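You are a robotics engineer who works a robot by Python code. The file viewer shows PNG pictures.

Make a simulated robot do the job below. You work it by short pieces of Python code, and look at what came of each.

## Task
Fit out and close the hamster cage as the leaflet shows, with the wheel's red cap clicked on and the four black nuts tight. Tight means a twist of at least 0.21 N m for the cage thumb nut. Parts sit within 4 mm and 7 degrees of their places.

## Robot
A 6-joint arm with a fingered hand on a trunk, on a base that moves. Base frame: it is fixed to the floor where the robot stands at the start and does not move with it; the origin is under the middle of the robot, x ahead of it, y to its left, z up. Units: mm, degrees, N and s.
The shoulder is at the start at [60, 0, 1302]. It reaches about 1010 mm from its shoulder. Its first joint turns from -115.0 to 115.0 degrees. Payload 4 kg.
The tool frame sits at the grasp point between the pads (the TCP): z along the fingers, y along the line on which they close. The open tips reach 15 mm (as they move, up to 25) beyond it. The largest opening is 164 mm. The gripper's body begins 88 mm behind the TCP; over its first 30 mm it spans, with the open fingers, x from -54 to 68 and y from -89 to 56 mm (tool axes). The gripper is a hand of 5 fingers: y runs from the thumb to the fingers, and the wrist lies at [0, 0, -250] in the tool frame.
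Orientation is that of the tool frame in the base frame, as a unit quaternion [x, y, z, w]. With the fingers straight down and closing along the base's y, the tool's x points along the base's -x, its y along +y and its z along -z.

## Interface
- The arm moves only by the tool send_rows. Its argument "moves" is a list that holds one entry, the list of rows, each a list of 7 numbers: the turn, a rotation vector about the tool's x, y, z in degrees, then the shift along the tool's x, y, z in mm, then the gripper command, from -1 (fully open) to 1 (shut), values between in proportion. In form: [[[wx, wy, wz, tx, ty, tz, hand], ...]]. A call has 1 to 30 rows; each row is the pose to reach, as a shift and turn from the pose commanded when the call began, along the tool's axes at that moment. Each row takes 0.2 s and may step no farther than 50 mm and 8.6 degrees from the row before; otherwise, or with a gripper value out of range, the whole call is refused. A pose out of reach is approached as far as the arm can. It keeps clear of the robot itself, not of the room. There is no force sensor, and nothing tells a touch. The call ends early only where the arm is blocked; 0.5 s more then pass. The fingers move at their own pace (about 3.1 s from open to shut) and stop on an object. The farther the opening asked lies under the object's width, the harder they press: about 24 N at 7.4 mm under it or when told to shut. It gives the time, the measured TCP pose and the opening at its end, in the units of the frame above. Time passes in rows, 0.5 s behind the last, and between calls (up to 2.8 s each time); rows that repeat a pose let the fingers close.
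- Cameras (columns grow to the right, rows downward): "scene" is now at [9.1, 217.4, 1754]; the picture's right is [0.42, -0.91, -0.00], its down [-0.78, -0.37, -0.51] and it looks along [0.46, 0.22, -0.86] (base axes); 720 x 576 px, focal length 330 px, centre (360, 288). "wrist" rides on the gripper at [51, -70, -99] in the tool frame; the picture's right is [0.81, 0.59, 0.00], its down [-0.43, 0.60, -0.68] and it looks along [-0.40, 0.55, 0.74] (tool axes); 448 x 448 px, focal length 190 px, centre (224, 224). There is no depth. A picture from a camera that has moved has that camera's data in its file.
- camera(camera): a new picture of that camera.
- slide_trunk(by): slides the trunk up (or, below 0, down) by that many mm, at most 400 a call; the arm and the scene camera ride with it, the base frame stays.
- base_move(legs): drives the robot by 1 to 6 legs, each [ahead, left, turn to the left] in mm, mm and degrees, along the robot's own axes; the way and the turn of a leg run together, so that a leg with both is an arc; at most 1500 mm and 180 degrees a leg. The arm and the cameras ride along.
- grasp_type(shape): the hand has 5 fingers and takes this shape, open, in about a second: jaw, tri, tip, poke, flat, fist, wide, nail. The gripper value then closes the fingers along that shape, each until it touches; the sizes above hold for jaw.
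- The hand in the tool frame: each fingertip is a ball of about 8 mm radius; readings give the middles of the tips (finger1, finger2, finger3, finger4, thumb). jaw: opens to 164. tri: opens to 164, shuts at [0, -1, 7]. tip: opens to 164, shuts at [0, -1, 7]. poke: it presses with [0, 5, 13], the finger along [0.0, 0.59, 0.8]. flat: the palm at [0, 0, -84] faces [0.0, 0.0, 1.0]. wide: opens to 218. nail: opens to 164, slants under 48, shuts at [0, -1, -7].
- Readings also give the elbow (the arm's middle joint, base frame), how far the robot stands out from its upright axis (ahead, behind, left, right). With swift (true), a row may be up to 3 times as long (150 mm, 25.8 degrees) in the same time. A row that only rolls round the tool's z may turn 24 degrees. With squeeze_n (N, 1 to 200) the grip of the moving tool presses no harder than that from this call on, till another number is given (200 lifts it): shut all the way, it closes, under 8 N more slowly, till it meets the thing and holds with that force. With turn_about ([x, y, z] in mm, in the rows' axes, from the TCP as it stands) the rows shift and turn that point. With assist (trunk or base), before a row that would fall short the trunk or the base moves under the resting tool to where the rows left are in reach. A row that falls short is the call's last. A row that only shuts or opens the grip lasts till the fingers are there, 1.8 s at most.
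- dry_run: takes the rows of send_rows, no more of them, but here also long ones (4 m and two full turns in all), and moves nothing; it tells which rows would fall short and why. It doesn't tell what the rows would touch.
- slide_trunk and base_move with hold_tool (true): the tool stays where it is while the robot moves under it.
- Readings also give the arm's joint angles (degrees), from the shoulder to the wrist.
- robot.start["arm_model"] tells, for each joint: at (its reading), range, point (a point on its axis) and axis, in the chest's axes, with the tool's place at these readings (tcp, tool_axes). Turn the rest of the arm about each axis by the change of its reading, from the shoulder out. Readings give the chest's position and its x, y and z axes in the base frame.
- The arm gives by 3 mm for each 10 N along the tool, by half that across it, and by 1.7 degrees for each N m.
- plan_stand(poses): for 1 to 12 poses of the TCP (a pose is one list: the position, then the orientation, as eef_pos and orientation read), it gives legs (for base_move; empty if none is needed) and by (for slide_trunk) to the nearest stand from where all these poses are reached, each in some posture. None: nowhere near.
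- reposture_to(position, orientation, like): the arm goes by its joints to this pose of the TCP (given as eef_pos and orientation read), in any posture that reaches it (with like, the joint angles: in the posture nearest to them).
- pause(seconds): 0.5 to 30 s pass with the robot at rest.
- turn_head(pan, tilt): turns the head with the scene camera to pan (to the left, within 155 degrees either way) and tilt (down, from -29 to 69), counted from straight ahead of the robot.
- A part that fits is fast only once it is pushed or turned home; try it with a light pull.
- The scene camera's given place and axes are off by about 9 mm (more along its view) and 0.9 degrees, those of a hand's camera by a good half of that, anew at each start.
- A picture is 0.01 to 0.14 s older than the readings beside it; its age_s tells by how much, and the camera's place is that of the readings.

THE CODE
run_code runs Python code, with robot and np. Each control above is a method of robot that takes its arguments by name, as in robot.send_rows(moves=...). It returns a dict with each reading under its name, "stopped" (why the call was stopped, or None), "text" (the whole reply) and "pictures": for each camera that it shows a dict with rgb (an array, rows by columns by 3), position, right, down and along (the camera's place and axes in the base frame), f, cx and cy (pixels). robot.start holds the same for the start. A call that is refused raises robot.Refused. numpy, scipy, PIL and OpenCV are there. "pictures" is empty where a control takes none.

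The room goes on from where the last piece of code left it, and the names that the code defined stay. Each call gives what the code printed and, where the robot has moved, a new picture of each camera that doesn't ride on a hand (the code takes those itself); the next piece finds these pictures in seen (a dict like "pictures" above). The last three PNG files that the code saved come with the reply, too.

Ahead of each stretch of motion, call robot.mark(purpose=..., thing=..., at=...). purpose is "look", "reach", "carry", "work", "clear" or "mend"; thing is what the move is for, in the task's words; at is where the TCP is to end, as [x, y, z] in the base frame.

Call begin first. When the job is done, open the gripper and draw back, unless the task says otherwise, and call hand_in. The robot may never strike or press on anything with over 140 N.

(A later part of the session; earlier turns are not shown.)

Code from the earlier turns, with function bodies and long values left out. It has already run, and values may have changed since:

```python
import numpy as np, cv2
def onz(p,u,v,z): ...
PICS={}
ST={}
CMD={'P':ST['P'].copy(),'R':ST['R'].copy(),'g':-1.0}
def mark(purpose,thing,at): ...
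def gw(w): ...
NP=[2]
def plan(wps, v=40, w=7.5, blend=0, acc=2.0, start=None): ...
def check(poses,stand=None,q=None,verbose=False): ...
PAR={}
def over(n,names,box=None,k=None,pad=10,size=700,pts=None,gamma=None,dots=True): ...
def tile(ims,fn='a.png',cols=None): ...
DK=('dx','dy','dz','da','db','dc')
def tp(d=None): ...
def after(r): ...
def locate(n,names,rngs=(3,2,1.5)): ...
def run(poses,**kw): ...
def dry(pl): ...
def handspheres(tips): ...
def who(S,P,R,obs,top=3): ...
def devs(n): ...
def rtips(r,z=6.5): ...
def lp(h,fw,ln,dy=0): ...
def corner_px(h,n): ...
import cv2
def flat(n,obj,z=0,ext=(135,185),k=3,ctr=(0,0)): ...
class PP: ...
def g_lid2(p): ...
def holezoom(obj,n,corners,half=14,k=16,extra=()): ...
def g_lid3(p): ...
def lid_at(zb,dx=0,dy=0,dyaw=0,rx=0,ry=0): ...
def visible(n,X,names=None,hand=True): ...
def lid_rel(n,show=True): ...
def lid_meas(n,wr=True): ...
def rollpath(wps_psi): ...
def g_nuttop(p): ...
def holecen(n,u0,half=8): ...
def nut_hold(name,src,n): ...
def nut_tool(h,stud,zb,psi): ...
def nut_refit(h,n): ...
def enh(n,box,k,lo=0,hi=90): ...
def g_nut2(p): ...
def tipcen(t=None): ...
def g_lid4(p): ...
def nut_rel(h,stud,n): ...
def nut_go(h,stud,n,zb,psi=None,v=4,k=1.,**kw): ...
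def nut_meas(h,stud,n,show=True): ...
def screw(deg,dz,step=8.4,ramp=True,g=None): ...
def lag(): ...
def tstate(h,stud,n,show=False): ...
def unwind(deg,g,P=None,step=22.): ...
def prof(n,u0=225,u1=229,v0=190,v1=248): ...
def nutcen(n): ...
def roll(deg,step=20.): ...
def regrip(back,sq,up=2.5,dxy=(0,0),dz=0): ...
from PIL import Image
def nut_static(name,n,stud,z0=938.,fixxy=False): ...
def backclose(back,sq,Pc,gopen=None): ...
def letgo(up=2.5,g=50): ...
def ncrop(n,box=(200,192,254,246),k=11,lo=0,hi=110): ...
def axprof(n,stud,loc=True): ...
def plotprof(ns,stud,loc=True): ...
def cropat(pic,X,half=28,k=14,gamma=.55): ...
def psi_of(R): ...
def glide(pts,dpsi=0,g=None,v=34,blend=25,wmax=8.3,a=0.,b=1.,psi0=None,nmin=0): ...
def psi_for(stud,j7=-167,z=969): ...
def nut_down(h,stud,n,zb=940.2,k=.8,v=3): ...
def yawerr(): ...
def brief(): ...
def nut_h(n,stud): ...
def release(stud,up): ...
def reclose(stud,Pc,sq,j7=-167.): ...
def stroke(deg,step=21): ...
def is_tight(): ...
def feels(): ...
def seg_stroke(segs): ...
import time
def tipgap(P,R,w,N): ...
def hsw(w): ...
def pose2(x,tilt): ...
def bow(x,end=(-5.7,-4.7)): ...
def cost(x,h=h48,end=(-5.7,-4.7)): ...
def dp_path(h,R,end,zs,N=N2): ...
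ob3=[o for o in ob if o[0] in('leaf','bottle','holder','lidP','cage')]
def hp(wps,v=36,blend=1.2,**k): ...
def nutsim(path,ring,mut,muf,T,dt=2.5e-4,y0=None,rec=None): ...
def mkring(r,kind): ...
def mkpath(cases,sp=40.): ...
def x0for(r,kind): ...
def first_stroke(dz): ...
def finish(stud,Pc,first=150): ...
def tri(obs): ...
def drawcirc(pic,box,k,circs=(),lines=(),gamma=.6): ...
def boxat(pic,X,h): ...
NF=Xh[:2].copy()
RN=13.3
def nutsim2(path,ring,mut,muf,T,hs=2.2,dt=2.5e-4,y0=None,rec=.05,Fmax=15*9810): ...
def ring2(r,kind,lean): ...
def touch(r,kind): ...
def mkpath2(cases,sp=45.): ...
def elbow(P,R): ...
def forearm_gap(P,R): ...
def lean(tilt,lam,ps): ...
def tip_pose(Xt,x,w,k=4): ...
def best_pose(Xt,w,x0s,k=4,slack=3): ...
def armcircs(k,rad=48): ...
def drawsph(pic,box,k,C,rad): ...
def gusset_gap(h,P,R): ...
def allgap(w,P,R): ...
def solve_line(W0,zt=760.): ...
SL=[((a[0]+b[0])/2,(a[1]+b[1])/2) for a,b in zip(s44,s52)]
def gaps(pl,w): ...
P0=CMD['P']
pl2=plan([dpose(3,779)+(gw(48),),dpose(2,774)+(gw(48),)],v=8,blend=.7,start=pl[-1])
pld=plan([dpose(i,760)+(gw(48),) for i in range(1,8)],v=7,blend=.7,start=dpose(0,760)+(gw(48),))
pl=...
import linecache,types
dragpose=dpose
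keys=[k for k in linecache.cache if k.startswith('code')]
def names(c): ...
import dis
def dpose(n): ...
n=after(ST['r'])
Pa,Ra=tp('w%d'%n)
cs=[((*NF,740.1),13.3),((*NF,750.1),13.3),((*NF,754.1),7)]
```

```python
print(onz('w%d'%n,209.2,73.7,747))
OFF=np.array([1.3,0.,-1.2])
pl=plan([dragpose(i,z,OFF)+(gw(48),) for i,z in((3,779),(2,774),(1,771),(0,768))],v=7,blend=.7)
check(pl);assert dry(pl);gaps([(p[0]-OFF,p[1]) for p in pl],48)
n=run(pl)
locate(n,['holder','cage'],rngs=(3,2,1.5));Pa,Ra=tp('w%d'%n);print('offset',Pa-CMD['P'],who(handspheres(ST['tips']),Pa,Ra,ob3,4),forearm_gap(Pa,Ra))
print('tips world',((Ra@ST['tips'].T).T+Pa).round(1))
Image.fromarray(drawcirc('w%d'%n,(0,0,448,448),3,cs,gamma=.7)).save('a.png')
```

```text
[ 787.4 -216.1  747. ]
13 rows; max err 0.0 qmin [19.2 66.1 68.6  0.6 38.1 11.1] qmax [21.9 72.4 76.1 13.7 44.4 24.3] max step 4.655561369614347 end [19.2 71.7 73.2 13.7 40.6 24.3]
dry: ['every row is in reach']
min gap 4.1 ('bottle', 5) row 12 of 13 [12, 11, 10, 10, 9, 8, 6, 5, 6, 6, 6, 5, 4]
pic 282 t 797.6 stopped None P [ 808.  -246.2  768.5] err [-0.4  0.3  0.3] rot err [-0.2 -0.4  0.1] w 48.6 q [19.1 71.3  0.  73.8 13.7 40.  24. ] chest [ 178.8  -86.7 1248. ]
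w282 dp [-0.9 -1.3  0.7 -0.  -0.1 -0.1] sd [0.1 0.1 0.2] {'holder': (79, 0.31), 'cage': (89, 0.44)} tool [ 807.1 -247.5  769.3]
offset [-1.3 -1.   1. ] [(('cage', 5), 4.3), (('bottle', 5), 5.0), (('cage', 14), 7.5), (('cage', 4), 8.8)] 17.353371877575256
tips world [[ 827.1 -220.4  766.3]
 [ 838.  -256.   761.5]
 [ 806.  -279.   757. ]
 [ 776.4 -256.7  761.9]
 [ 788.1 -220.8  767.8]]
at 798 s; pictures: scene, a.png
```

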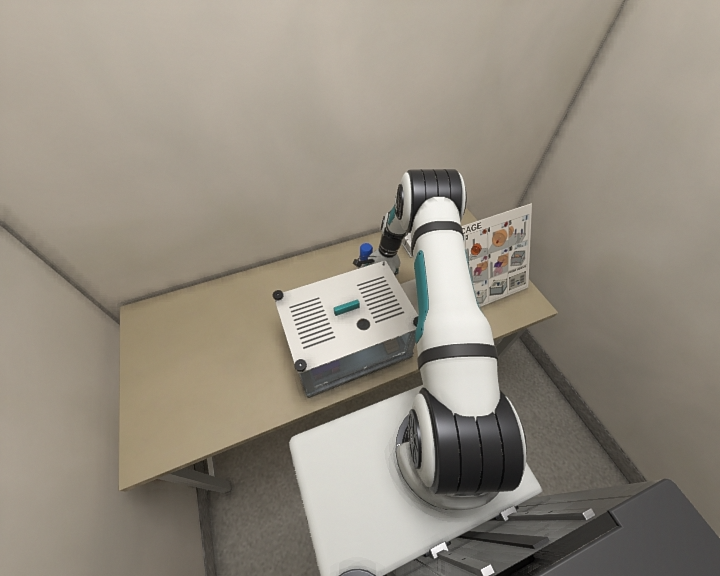

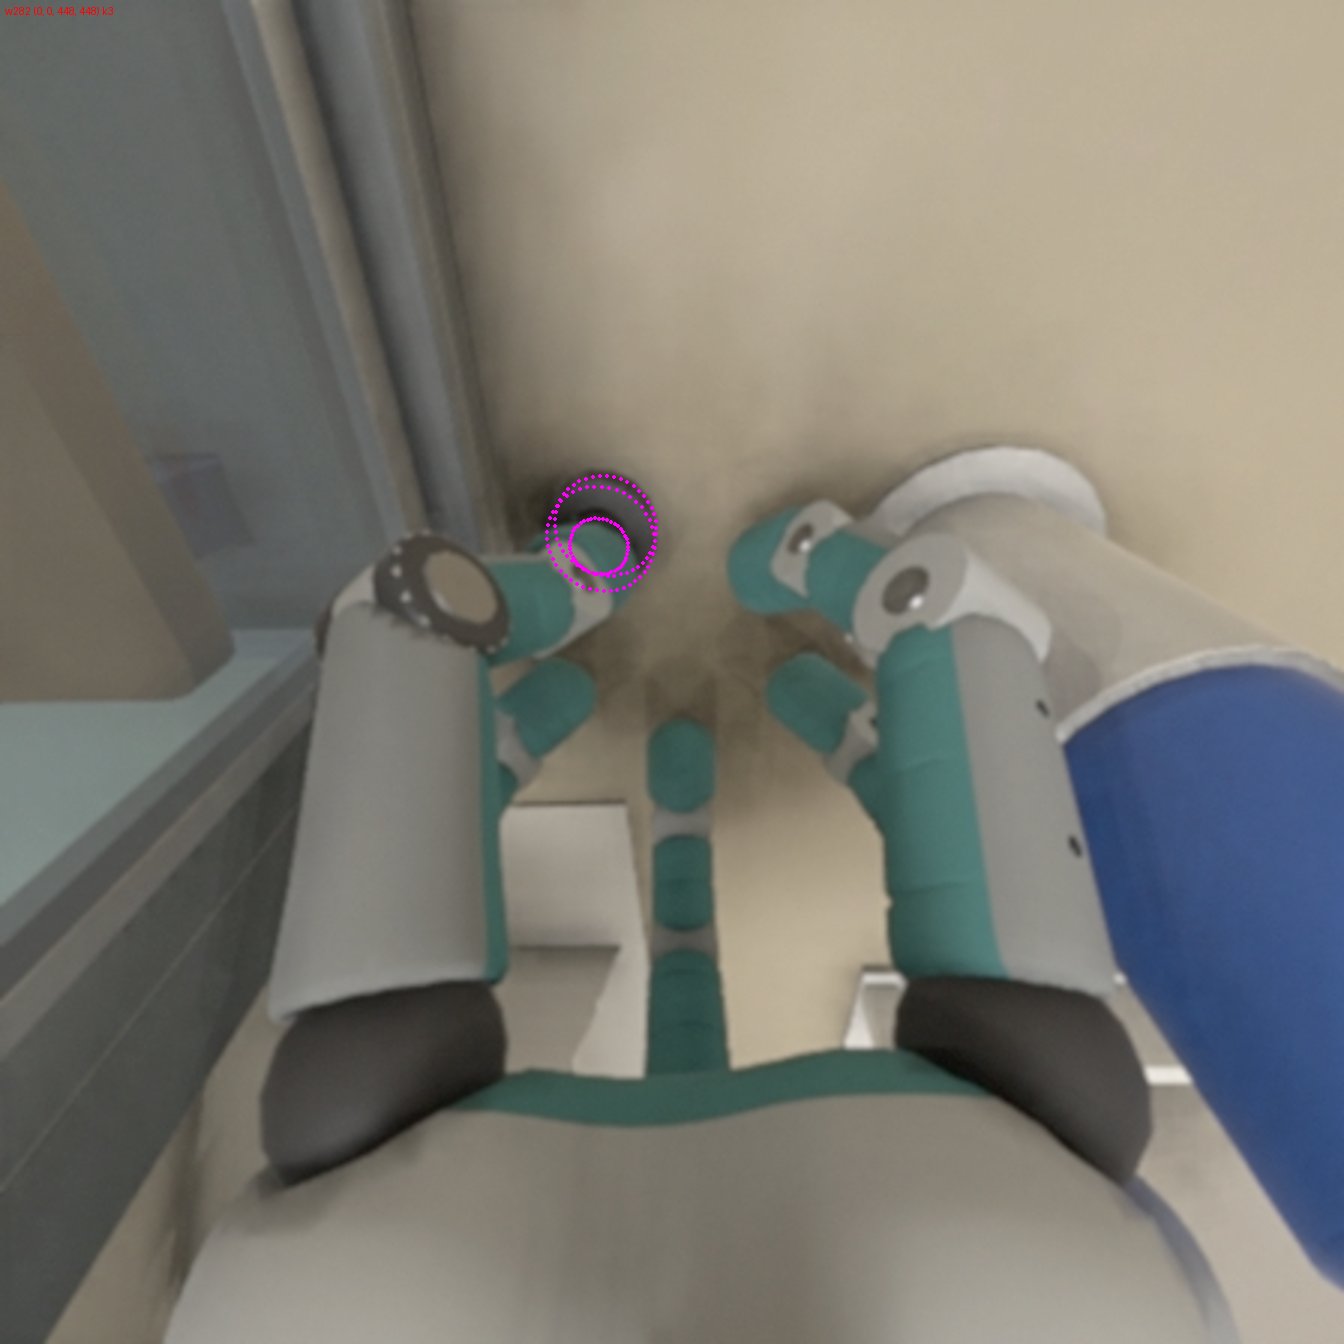

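```python
OFF=np.array([1.2,1.6,-1.2])
P,R=dragpose(0,760,OFF)
pl=plan([(P+[0,0,5],R,gw(48)),(P,R,gw(48))],v=3,acc=1)
n=run(pl)
locate(n,['holder','cage'],rngs=(3,2,1.5));Pa,Ra=tp('w%d'%n);print('offset',Pa-CMD['P'],who(handspheres(ST['tips']),Pa,Ra,ob3,3))
print('tips world',((Ra@ST['tips'].T).T+Pa).round(1),ST['tips'][4])
n0=n
OFF=np.array([1.2,.6,-1.4])
pl=plan([dragpose(i,760,OFF)+(gw(48),) for i in (1,2)],v=5,blend=.7)
n=run(pl)
locate(n,['holder','cage'],rngs=(3,2,1.5));Pa,Ra=tp('w%d'%n);print('offset',Pa-CMD['P'],who(handspheres(ST['tips']),Pa,Ra,ob3,3))
print('tips world',((Ra@ST['tips'].T).T+Pa).round(1),ST['tips'][4])
tile([over('w%d'%k,[],(130,110,310,290),5,gamma=.65,dots=False) for k in (n0,n)],'a.png',2)
```

```text
pic 283 t 798.6 stopped None P [ 808.5 -245.2  765.1] err [ 0.2 -0.3  4.9] rot err [ 0.3 -0.   0.3] w 49.4 q [19.1 72.2  0.  72.6 13.9 40.7 23.9] chest [ 178.1  -86.4 1248.9]
w283 dp [-0.5 -0.6  0.7 -0.   0.  -0. ] sd [0.1 0.1 0.1] {'holder': (75, 0.72), 'cage': (63, 0.53)} tool [ 808.  -245.8  765.8]
offset [-0.3 -0.9  5.6] [(('bottle', 5), 3.1), (('cage', 5), 4.7), (('cage', 3), 8.6)]
tips world [[ 827.9 -218.6  763. ]
 [ 838.9 -254.1  757.8]
 [ 806.8 -277.2  753.3]
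 [ 777.3 -255.1  758.7]
 [ 790.2 -219.6  764.6]] [  0.6 -31.    6.3]
pic 284 t 800.7 stopped None P [ 815.5 -271.7  765. ] err [ 1.3 -1.2  3.7] rot err [ 0.4  0.2 -0.3] w 47.4 q [20.8 73.2  0.  70.  12.2 41.1 19.2] chest [ 178.3  -86.5 1248.7]
w284 dp [-1.2 -0.3  1.5 -0.   0.  -0. ] sd [0.1 0.1 0.1] {'holder': (108, 0.46), 'cage': (110, 0.62)} tool [ 814.3 -272.   766.5]
offset [ 0.1 -1.6  5.2] [(('holder', 10), 3.2), (('holder', 0), 4.2), (('bottle', 10), 5.2)]
tips world [[ 832.3 -243.5  763.6]
 [ 846.  -278.2  759.5]
 [ 815.8 -303.6  754.7]
 [ 784.6 -283.6  758.7]
 [ 796.3 -250.8  764.8]] [ -0.5 -27.4   5.1]
a.png [(900, 900), (900, 900)]
at 801 s; pictures: scene, a.png
```

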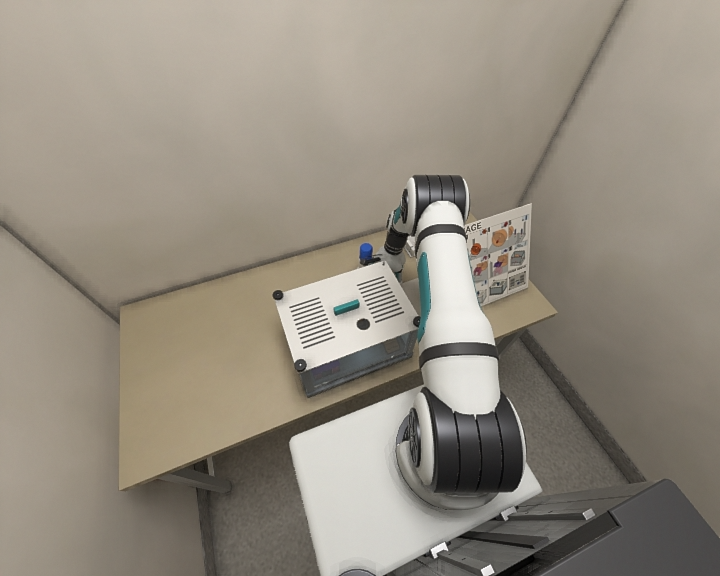

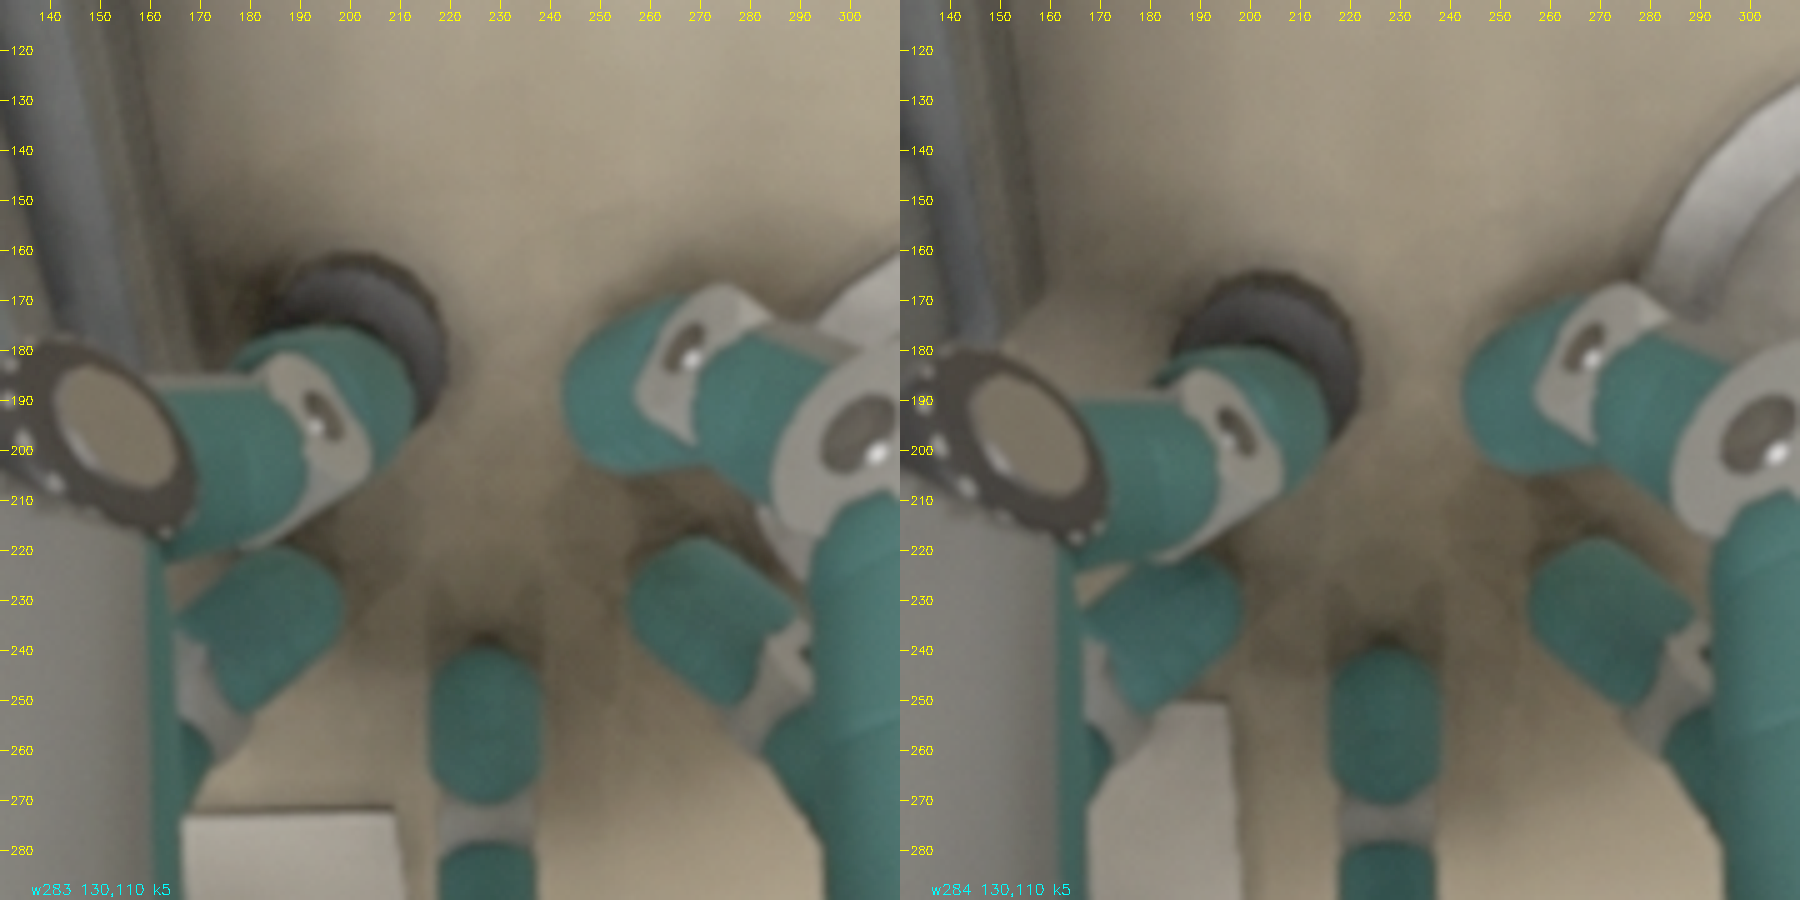

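```python
OFF=np.array([0.,1.,.8])
SL[7]=(np.array([815.,-329,760.]),np.array([9.,0.,347.]))
pl=plan([dragpose(i,760,OFF)+(gw(48),) for i in range(3,8)],v=7,blend=.8)
check(pl);assert dry(pl);gaps(pl,48)
n=run(pl)
locate(n,['holder','cage'],rngs=(3,2,1.5));Pa,Ra=tp('w%d'%n);print('offset',Pa-CMD['P'])
print('tips world',((Ra@ST['tips'].T).T+Pa).round(1),ST['tips'][4])
PE=[((787.6,-315.4,742.4),(790.7,-401.6,742.4)),((787.6,-315.4,742.4),(713.6,-317.7,742.4))]
Image.fromarray(drawcirc('w%d'%n,(0,0,448,448),3,[],PE,gamma=.7)).save('a.png')
```

```text
13 rows; max err 0.0 qmin [20.8 73.8 41.8 -3.7 40.7 -6.8] qmax [21.8 86.8 69.8 12.5 60.  17.6] max step 4.344930656922642 end [20.8 86.8 41.8 -3.7 60.  -5.8]
dry: ['every row is in reach']
min gap 4.7 ('holder', 10) row 0 of 13 [5, 6, 7, 9, 9, 9, 10, 12, 14, 16, 19, 21, 22]
pic 285 t 803.6 stopped None P [ 847.6 -335.4  763.4] err [ 0.8 -0.2  1. ] rot err [ 0.2 -0.   0.2] w 48.2 q [20.8 86.3  0.  42.2 -3.5 59.9 -6.2] chest [ 179.3  -86.2 1249.3]
w285 dp [-0.6 -0.4 -0.5 -0.1 -0.   0. ] sd [0.2 0.1 0.3] {'holder': (156, 0.34)} tool [ 847.1 -335.7  762.9]
offset [ 0.3 -0.5  0.6]
tips world [[ 843.7 -302.8  756.3]
 [ 875.4 -322.4  752.7]
 [ 866.9 -361.2  752.8]
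 [ 830.3 -363.8  759.2]
 [ 816.7 -328.5  761.6]] [  0.4 -30.7   6.1]
at 804 s; pictures: scene, a.png
```

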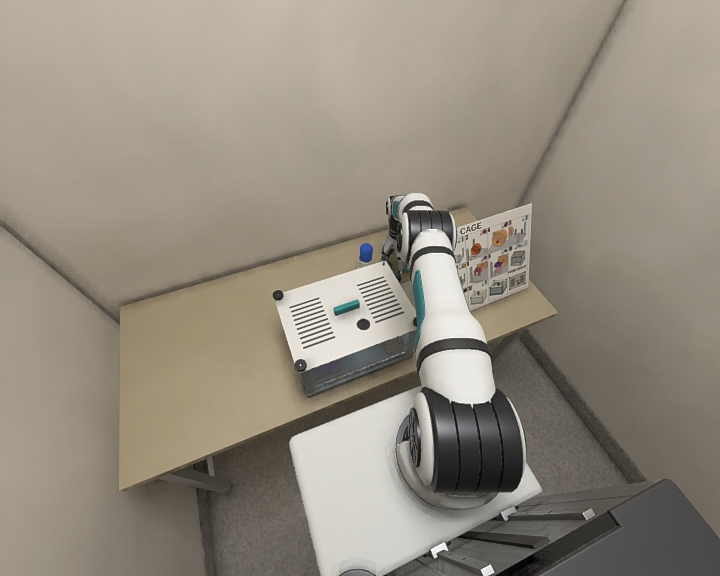

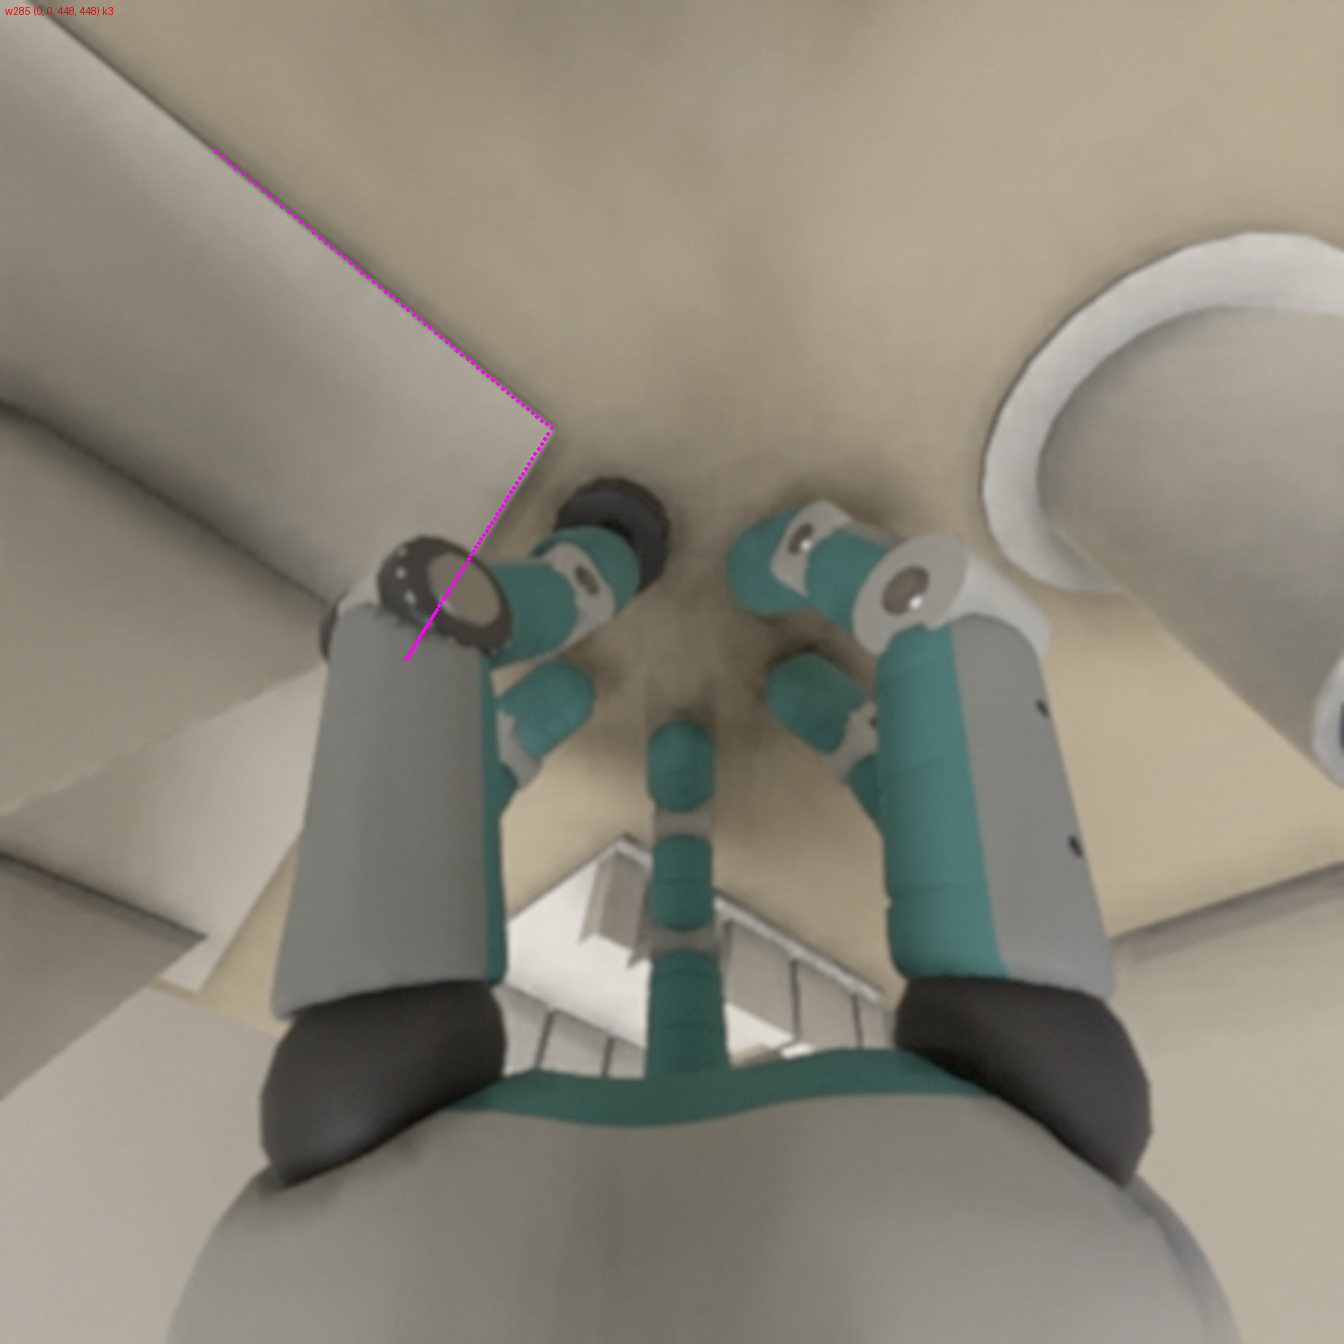

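```python
print([onz('w285',u,v,740.1).round(1) for u,v in ((204,159.2),(191,164),(217,164))],[onz('w285',u,v,750.1).round(1) for u,v in ((223,177),(218,193))])
NF=np.array([816.5,-325.5])
cs=[((*NF,740.1),13.3),((*NF,750.1),13.3),((*NF,754.1),7)]
Image.fromarray(drawcirc('w285',(165,140,245,220),11,cs,PE,gamma=.6)).save('a.png')
def mkpath3(cases,sp=45.):
    S=np.arange(0,120,.25);tab=[]
    for c in cases:
        W=np.array([(-4.5-c['ef'],0)]+list(c['wp']),float);L=np.r_[0,np.cumsum(np.linalg.norm(np.diff(W,axis=0),axis=1))]
        tab.append(np.c_[touch(c['r'],'V')+c['ef']+np.interp(S,L,W[:,0]),0*S,c['z0']+np.interp(S,L,W[:,1])])
    tab=np.array(tab)
    def path(t):
        u=min(t*sp/.25,len(S)-1.001);i=int(u);return tab[:,i]*(1-(u-i))+tab[:,i+1]*(u-i)
    return path
WP={'A':[(0,0),(8,9),(20,16),(30,18),(44,16),(50,26)],'D':[(0,0),(6,8),(14,14),(26,17),(42,16),(48,26)],'E':[(0,0),(9,8),(20,14),(30,16),(44,15),(50,26)]}
cases=[dict(r=r,wp=WP[w],w=w,ef=ef,z0=z0,mut=mt) for r in(26,28.5) for w in WP for z0 in(9.2,10.8) for ef in(-2,1.5) for mt in(.35,.8)]
t0=time.time()
out=nutsim2(mkpath3(cases),np.array([ring2(c['r'],'V',15) for c in cases]),np.array([c['mut'] for c in cases]),np.full(len(cases),1.1),2.0,y0=.7)
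print(time.time()-t0)
for i in range(0,len(cases),8): c=cases[i];s=slice(i,i+8);print(c['r'],c['w'],'| final',out[-1,s,3].round(0),'x',out[-1,s,0].round(0),'y',out[-1,s,1].round(0),'stop',out[-1,s,4].round(1))
```

```text
[array([ 804.9, -315.7,  740.1]), array([ 799.9, -325. ,  740.1]), array([ 813.9, -312. ,  740.1])] [array([ 821.6, -312.5,  750.1]), array([ 826.9, -324.3,  750.1])]
31.518630743026733
26 A | final [180. 180. 180. 180.   0. 180. 180. 180.] x [38. 36. 24. 37. -1. 36. 41. 37.] y [-2. -0. -0.  1.  0.  0. -1.  0.] stop [1.8 2.  4.8 7.1 0.  0.  2.9 3.4]
26 D | final [  0. 180. 180. 180.   0. 180. 180. 180.] x [-0. 36. 39. 35. -1. 35. 40. 37.] y [ 0. -1.  1. -1.  0.  1.  1. -0.] stop [0.  2.5 5.5 9.7 0.  0.  1.3 1.6]
26 E | final [180. 130. 130. 131.   0. 180. 180. 180.] x [38. 27. 29. 30.  0. 37. 41. 39.] y [ 0. -1.  2. -1.  0. -1. -2. -1.] stop [ 9.8 10.5 13.6 13.3  0.   3.6  5.9  8.2]
28.5 A | final [180. 180. 180. 180.   0. 180. 180. 180.] x [37. 36. 28. 38. -1. 36. 37. 37.] y [ 2.  0.  0. -1.  0. -0.  0. -0.] stop [0.9 0.2 3.3 3.9 0.  0.  1.2 1.9]
28.5 D | final [  0. 180. 180. 180.   0.   0. 180. 180.] x [-0. 36. 24. 37. -1. -0. 39. 36.] y [-0. -0. -0. -0.  0.  1.  0.  0.] stop [0.  0.  1.7 2.1 0.  0.  0.2 0.6]
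28.5 E | final [129. 180. 180. 180.   0. 180. 126. 125.] x [31. 37. 26. 40. -0. 36. 35. 35.] y [-0. -0. -0. -0. -0. -0. -0. -0.] stop [2.6 3.4 5.9 8.3 0.  1.1 3.7 4.2]
at 804 s; pictures: a.png
```

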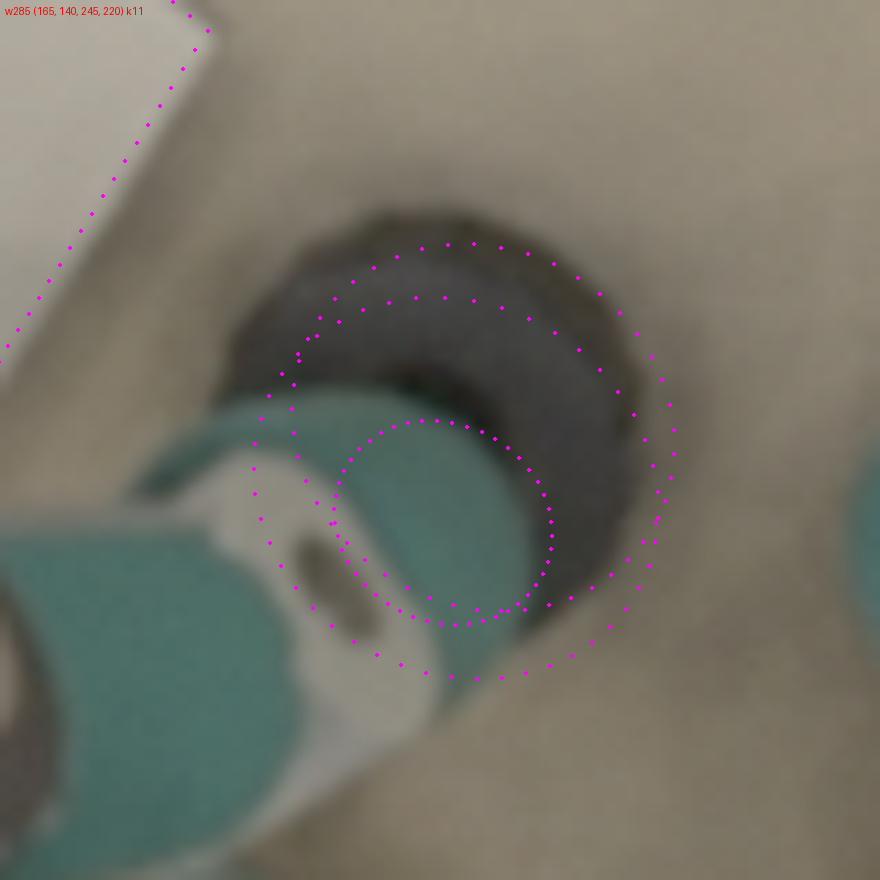

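```python
FD=np.array([-np.cos(np.radians(2)),-np.sin(np.radians(2)),0])   # pushing direction
def vpose(Xv,tilt,w,ps=2.):
    R=lean(tilt,2,ps);t=rtips(w/2+8);return np.asarray(Xv,float)-R@(t[1]+t[2])/2,R
YF=-332.5;XE=787.6+(-315.4-YF)*.036;WF=37
tV=-touch(WF/2+8,'V');X0=np.array([XE+RN+tV,YF+1.,749.2]);print('V at touch',X0)
def flip_rows(X0,wp,t0=13.,t1=25.,step=5.):
    W=np.array(wp,float);L=np.r_[0,np.cumsum(np.linalg.norm(np.diff(W,axis=0),axis=1))];s=np.linspace(0,L[-1],int(np.ceil(L[-1]/step))+1)[1:]
    f,u=np.interp(s,L,W[:,0]),np.interp(s,L,W[:,1])
    return [vpose(X0+FD*a+[0,0,b],t0+(t1-t0)*np.clip(a/50,0,1),WF)+(gw(WF),) for a,b in zip(f,u)]
pf=flip_rows(X0,[(-12,0),(1,0),(9,9),(21,16),(31,18),(45,16),(51,27)])
gaps(pf,WF);print([allgap(WF,p[0],p[1])[1] for p in pf[::3]])
pl=plan([(CMD['P']+[-5,-8,-.3],None,None)],v=4,acc=1)
n=run(pl)
locate(n,['holder'],rngs=(3,2,1.5));Pa,Ra=tp('w%d'%n);print('offset',Pa-CMD['P']);print('tips world',((Ra@ST['tips'].T).T+Pa).round(1),ST['tips'][4])
NF=np.array([808.2,-332.5]);cs=[((*NF,740.1),13.3),((*NF,750.1),13.3),((*NF,754.1),7)]
Image.fromarray(drawcirc('w%d'%n,(150,120,250,220),9,cs,PE,gamma=.6)).save('a.png')
check(plan([vpose(X0-FD*12+[0,0,14],13,WF)+(gw(WF),)],v=10)+pf)
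```

```text
V at touch [ 816.  -331.5  749.2]
min gap 2.0 gusset row 12 of 16 [22, 20, 17, 16, 15, 13, 11, 10, 8, 6, 4, 3, 2, 2, 2, 2]
[('cage', 7), 'gusset', 'gusset', 'gusset', 'gusset', 'gusset']
pic 286 t 804.7 stopped None P [ 842.2 -344.5  764.7] err [ 0.4 -1.3  2.7] rot err [ 0.1 -0.2  0. ] w 48.2 q [21.6 85.5  0.  43.8 -3.7 58.9 -6.8] chest [ 179.6  -86.4 1249.3]
w286 dp [-0.6  0.5 -1.7 -0.   0.   0. ] sd [0.2 0.1 0.3] {'holder': (146, 0.34)} tool [ 841.6 -344.   763. ]
offset [-0.2 -0.8  1. ]
tips world [[ 838.3 -311.   756.4]
 [ 870.  -330.7  752.9]
 [ 861.4 -369.5  753. ]
 [ 824.7 -372.   759.3]
 [ 809.6 -336.5  760.8]] [  0.3 -32.2   7.1]
22 rows; max err 0.0 qmin [ 21.1  78.6  43.9 -10.6  56.1 -19.5] qmax [21.6 85.8 57.5 -4.  67.5 -7.3] max step 3.34861416419459 end [ 21.5  78.6  57.5 -10.6  67.5 -17.5]
at 805 s; pictures: scene, a.png
```

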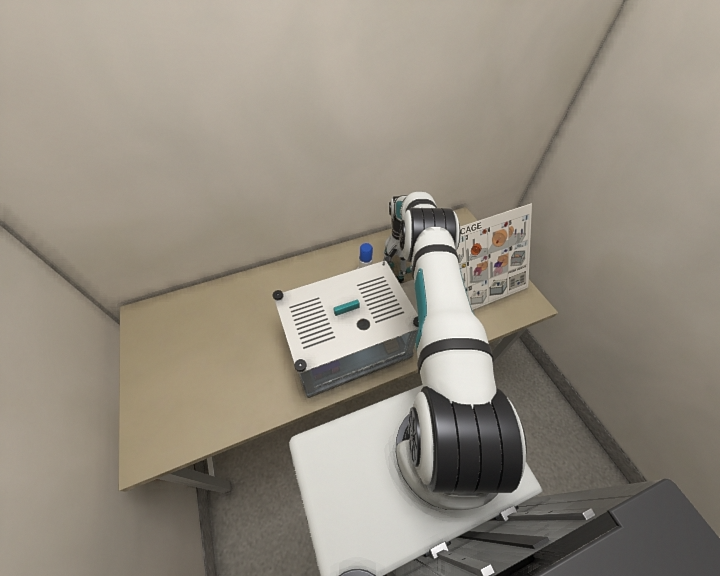

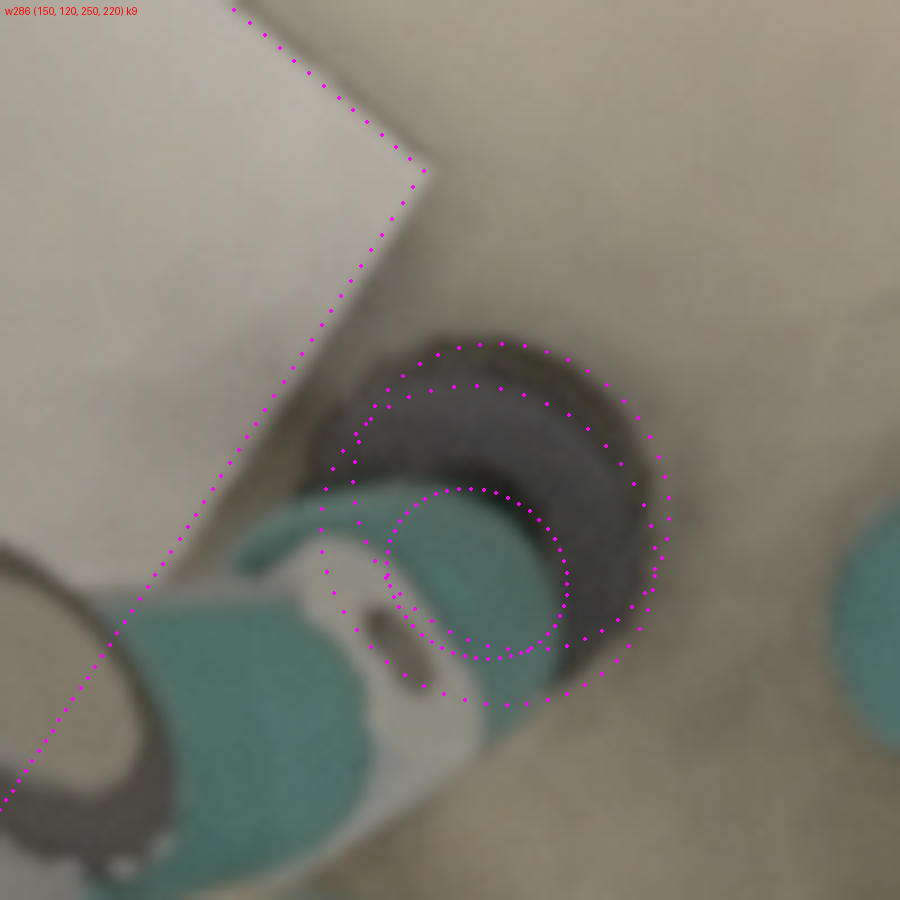

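```python
NF=np.array([806.5,-333.]);OFF=np.array([.3,.6,-.6])
Xs=X0-FD*9.5
Pa1,Ra1=vpose(Xs+[0,0,8],13,WF);Pa2,Ra2=vpose(Xs,13,WF)
pl=plan([(CMD['P']+[0,0,7],None,gw(46)),(Pa1+OFF,Ra1,gw(WF))],v=9,blend=.8)
pl+=[(Pa2+OFF+[0,0,z],Ra2,gw(WF)) for z in (5.5,3,1.2,.6)]
check(pl);assert dry(pl);gaps(pl,WF)
mark('mend','third black nut',Pa2);n=run(pl)
locate(n,['holder','cage'],rngs=(3,2,1.5));Pa,Ra=tp('w%d'%n);print('offset',Pa-CMD['P']);print('tips world',((Ra@ST['tips'].T).T+Pa).round(1),tipcen(),ST['tips'][:,2])
cs=[((*NF,740.1),13.3),((*NF,750.1),13.3),((*NF,754.1),7)]
Image.fromarray(np.hstack([drawcirc('w%d'%n,(0,0,448,448),2,[],PE,gamma=.7),drawcirc('w%d'%n,(170,170,282,282),8,cs,PE,gamma=.6)])).save('a.png')
```

```text
11 rows; max err 0.0 qmin [ 21.1  80.9  43.6  -6.1  57.5 -19.4] qmax [21.6 85.8 53.6 -3.9 59.1 -6.5] max step 3.107509921736842 end [ 21.1  82.1  52.6  -6.1  57.5 -19.4]
dry: ['every row is in reach']
min gap 21.5 ('cage', 7) row 5 of 11 [34, 34, 28, 24, 22, 22, 22, 22, 22, 22, 22]
pic 287 t 807.0 stopped None P [ 807.2 -331.   761.7] err [0.8 0.2 1.3] rot err [0.1 0.1 0.1] w 37.2 q [ 21.   81.8   0.   52.6  -6.1  57.8 -19.5] chest [ 179.8  -86.4 1249.3]
w287 dp [ 0.2 -1.1 -0.9 -0.  -0.  -0. ] sd [0.2 0.1 0.3] {'holder': (112, 0.35), 'cage': (18, 0.65)} tool [ 807.4 -332.1  760.7]
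offset [ 1.  -0.8  0.4]
tips world [[ 798.  -307.3  756.9]
 [ 825.5 -317.2  750. ]
 [ 826.4 -347.8  750.6]
 [ 799.3 -357.5  756.5]
 [ 778.8 -332.9  759.9]] (array([-0.3, -1.1]), np.float64(26.259896626832294)) [5.7 6.2 5.7 6.1 7.3]
at 807 s; pictures: scene, a.png
```

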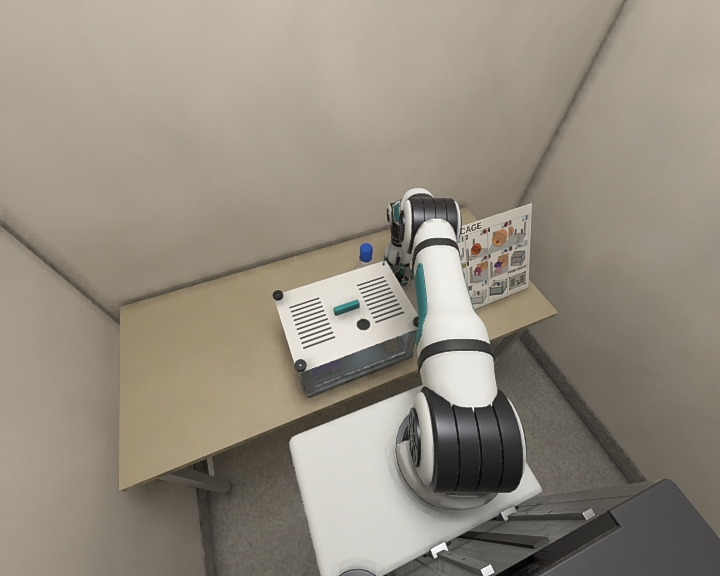

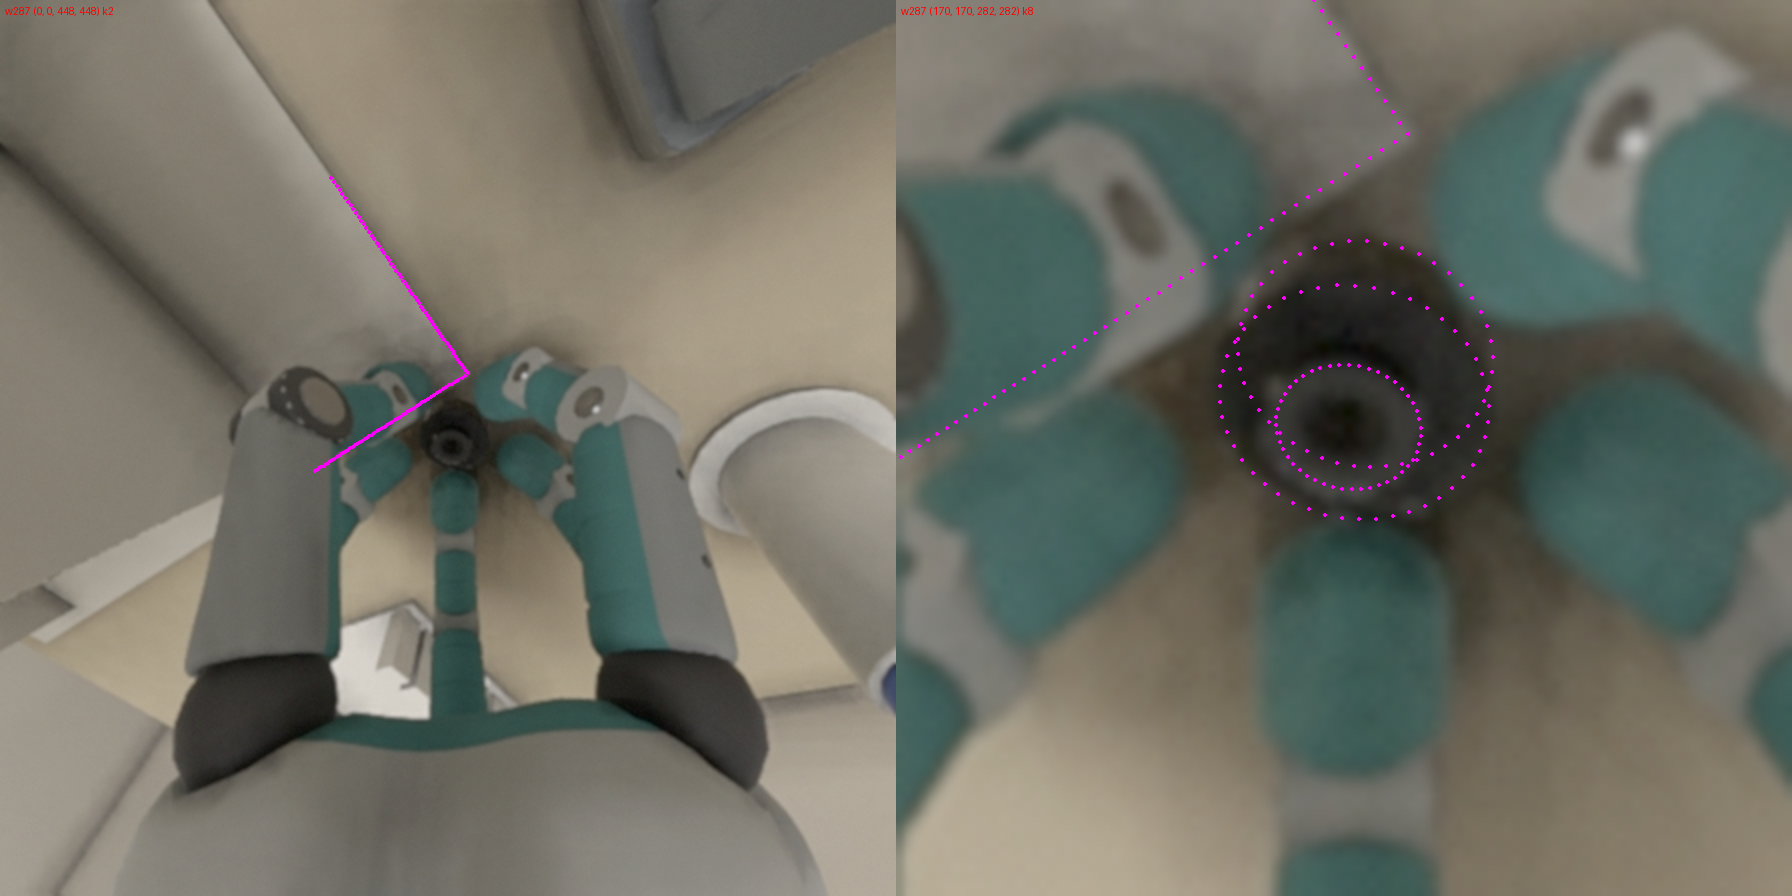

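```python
pl=plan([(CMD['P']+[-4,-.2,-.9],None,None),(CMD['P']+[-10.8,-.5,-.9],None,None)],v=3.5,acc=1)
n=run(pl)
locate(n,['holder','cage'],rngs=(3,2,1.5));Pa,Ra=tp('w%d'%n);print('offset',Pa-CMD['P']);print('tips world',((Ra@ST['tips'].T).T+Pa).round(1),tipcen(),ST['tips'][:,2])
NF=np.array([XE+RN,-333.]);cs=[((*NF,740.1),13.3),((*NF,750.1),13.3),((*NF,754.1),7)]
Image.fromarray(np.hstack([drawcirc('w%d'%n,(0,0,448,448),2,[],PE,gamma=.7),drawcirc('w%d'%n,(170,170,282,282),8,cs,PE,gamma=.5)])).save('a.png')
```

```text
pic 288 t 808.5 stopped None P [ 797.6 -330.7  759.7] err [1.9 1.1 0.2] rot err [ 0.  -0.1  0.1] w 37.2 q [ 21.3  80.    0.   56.5  -6.2  55.4 -19.5] chest [ 179.6  -86.3 1249.3]
w288 dp [-0.9 -0.7  0.7 -0.  -0.   0. ] sd [0.1 0.1 0.2] {'holder': (110, 0.3), 'cage': (48, 0.75)} tool [ 796.6 -331.4  760.3]
offset [1.  0.3 0.9]
tips world [[ 786.4 -306.5  754.3]
 [ 814.8 -316.5  749.7]
 [ 817.2 -346.9  749.3]
 [ 788.5 -356.8  756.1]
 [ 768.  -332.3  759.4]] (array([-0.5, -0.7]), np.float64(26.579841653093435)) [8.  6.2 6.3 6.1 7.3]
at 808 s; pictures: scene, a.png
```

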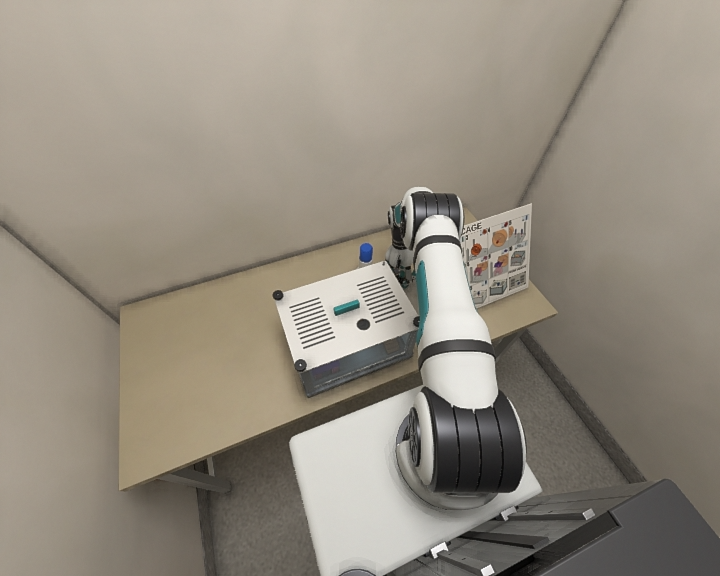

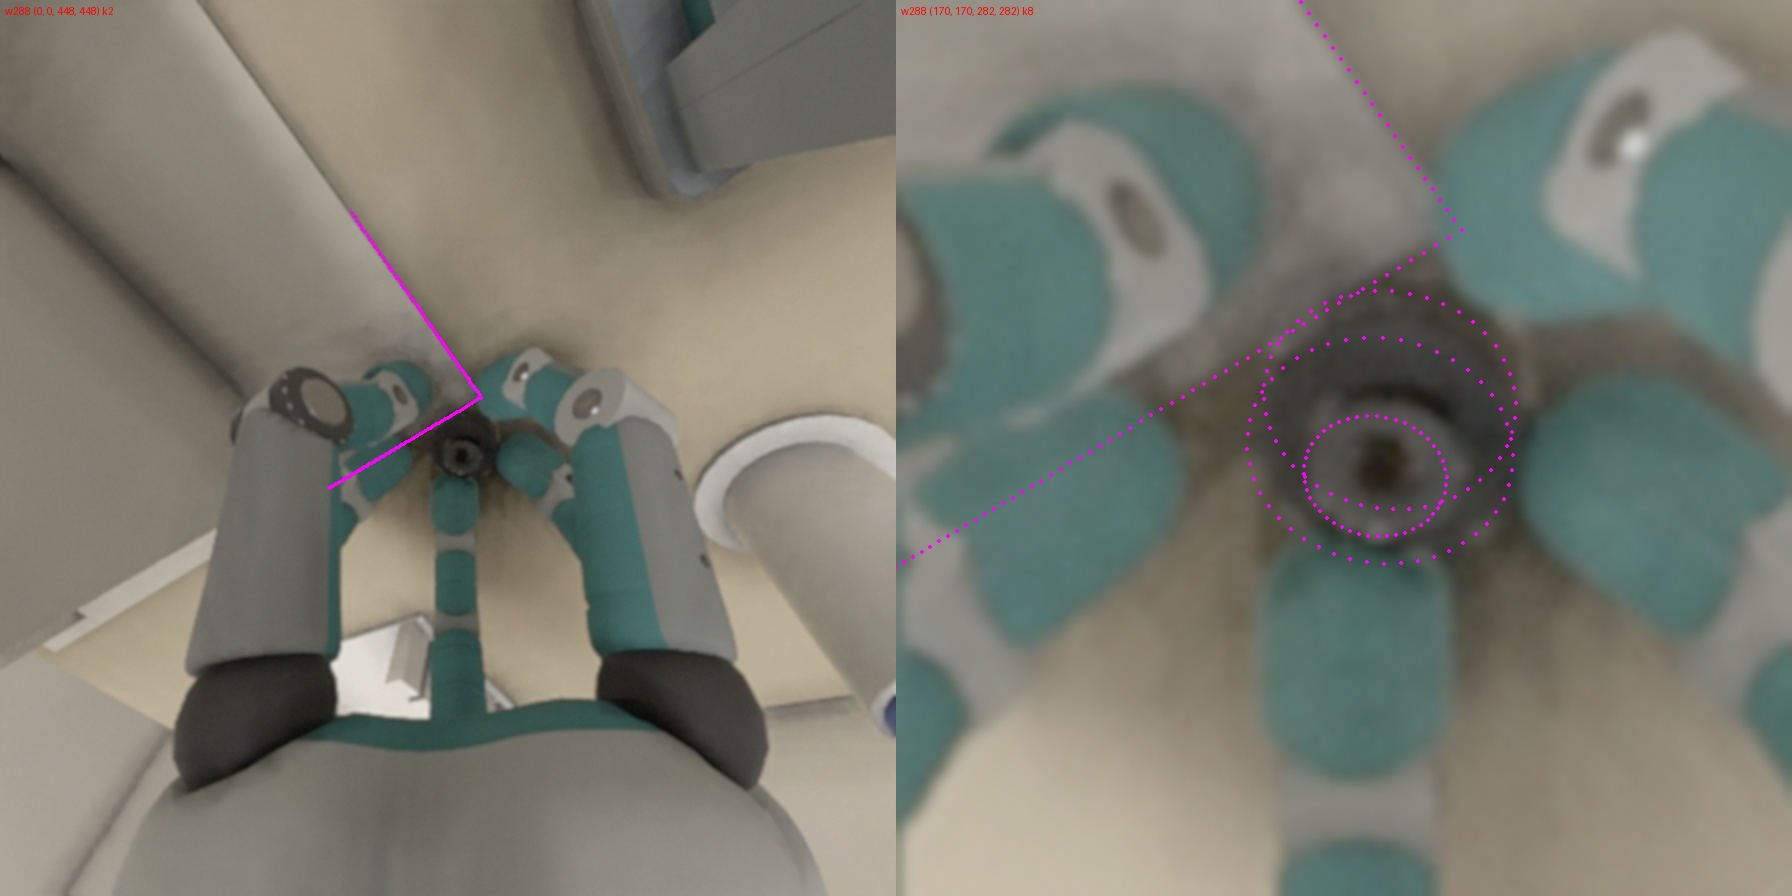

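```python
t=rtips(WF/2+8);Xv=CMD['P']+CMD['R']@(t[1]+t[2])/2;print(Xv)
def flip_rows(X0,wp,t0=13.,t1=24.,step=4.5,dy=3.5):
    W=np.array(wp,float);L=np.r_[0,np.cumsum(np.linalg.norm(np.diff(W,axis=0),axis=1))];m=int(np.ceil(L[-1]/step));wt=np.r_[.4,.7,np.ones(m-2),.7,.4];s=np.cumsum(wt)/wt.sum()*L[-1]
    f,u=np.interp(s,L,W[:,0]),np.interp(s,L,W[:,1])
    return [vpose(X0+FD*a+[0,dy*np.clip((a-18)/26,0,1),b],t0+(t1-t0)*np.clip(a/50,0,1),WF)+(CMD['g'],) for a,b in zip(f,u)]
pf=flip_rows(Xv,[(0,0),(.6,.2),(8.5,10),(20.5,17),(30.5,19),(44,17),(49,29)])
check(pf);assert dry(pf);gaps([(p[0]+[1,.3,0],p[1]) for p in pf],WF)
n=run(pf)
locate(n,['holder','cage'],rngs=(3,2,1.5));Pa,Ra=tp('w%d'%n);print('offset',Pa-CMD['P']);print('tips world',((Ra@ST['tips'].T).T+Pa).round(1),tipcen(),ST['tips'][:,2])
Image.fromarray(np.hstack([drawcirc('w%d'%n,(0,0,448,448),2,[],PE,gamma=.7),drawcirc('w%d'%n,(170,170,310,310),6,[],PE,gamma=.55)[:896] if False else drawcirc('w%d'%n,(180,170,292,282),8,[],PE,gamma=.55)])).save('a.png')
```

```text
[ 815.  -331.1  748.3]
17 rows; max err 0.0 qmin [ 21.3  77.3  56.4 -10.2  55.7 -19.4] qmax [ 21.5  80.3  59.7  -6.4  65.4 -17.3] max step 0.7951057819311984 end [ 21.3  77.3  59.7 -10.2  65.4 -17.3]
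dry: ['every row is in reach']
min gap 5.9 gusset row 11 of 17 [17, 17, 16, 15, 13, 12, 10, 9, 8, 7, 6, 6, 6, 6, 6, 6, 6]
pic 289 t 812.2 stopped None P [ 749.4 -329.1  792.9] err [0.3 0.8 1. ] rot err [ 0.2 -0.1  0.1] w 37.2 q [ 21.2  76.7   0.   60.3 -10.   65.1 -17.5] chest [ 179.6  -86.4 1249.3]
w289 dp [-0.9 -0.7  0.3 -0.1 -0.  -0.1] sd [0.2 0.2 0.3] {'holder': (101, 0.54), 'cage': (65, 0.57)} tool [ 748.5 -329.8  793.2]
offset [-0.6  0.1  1.4]
tips world [[ 737.4 -304.8  789. ]
 [ 764.4 -313.7  778.9]
 [ 765.9 -344.3  779. ]
 [ 739.7 -355.2  790.8]
 [ 720.2 -330.5  797.6]] (array([ 0. , -0.8]), np.float64(26.497379405353904)) [8.  6.6 6.3 6.1 7.3]
at 812 s; pictures: scene, a.png
```

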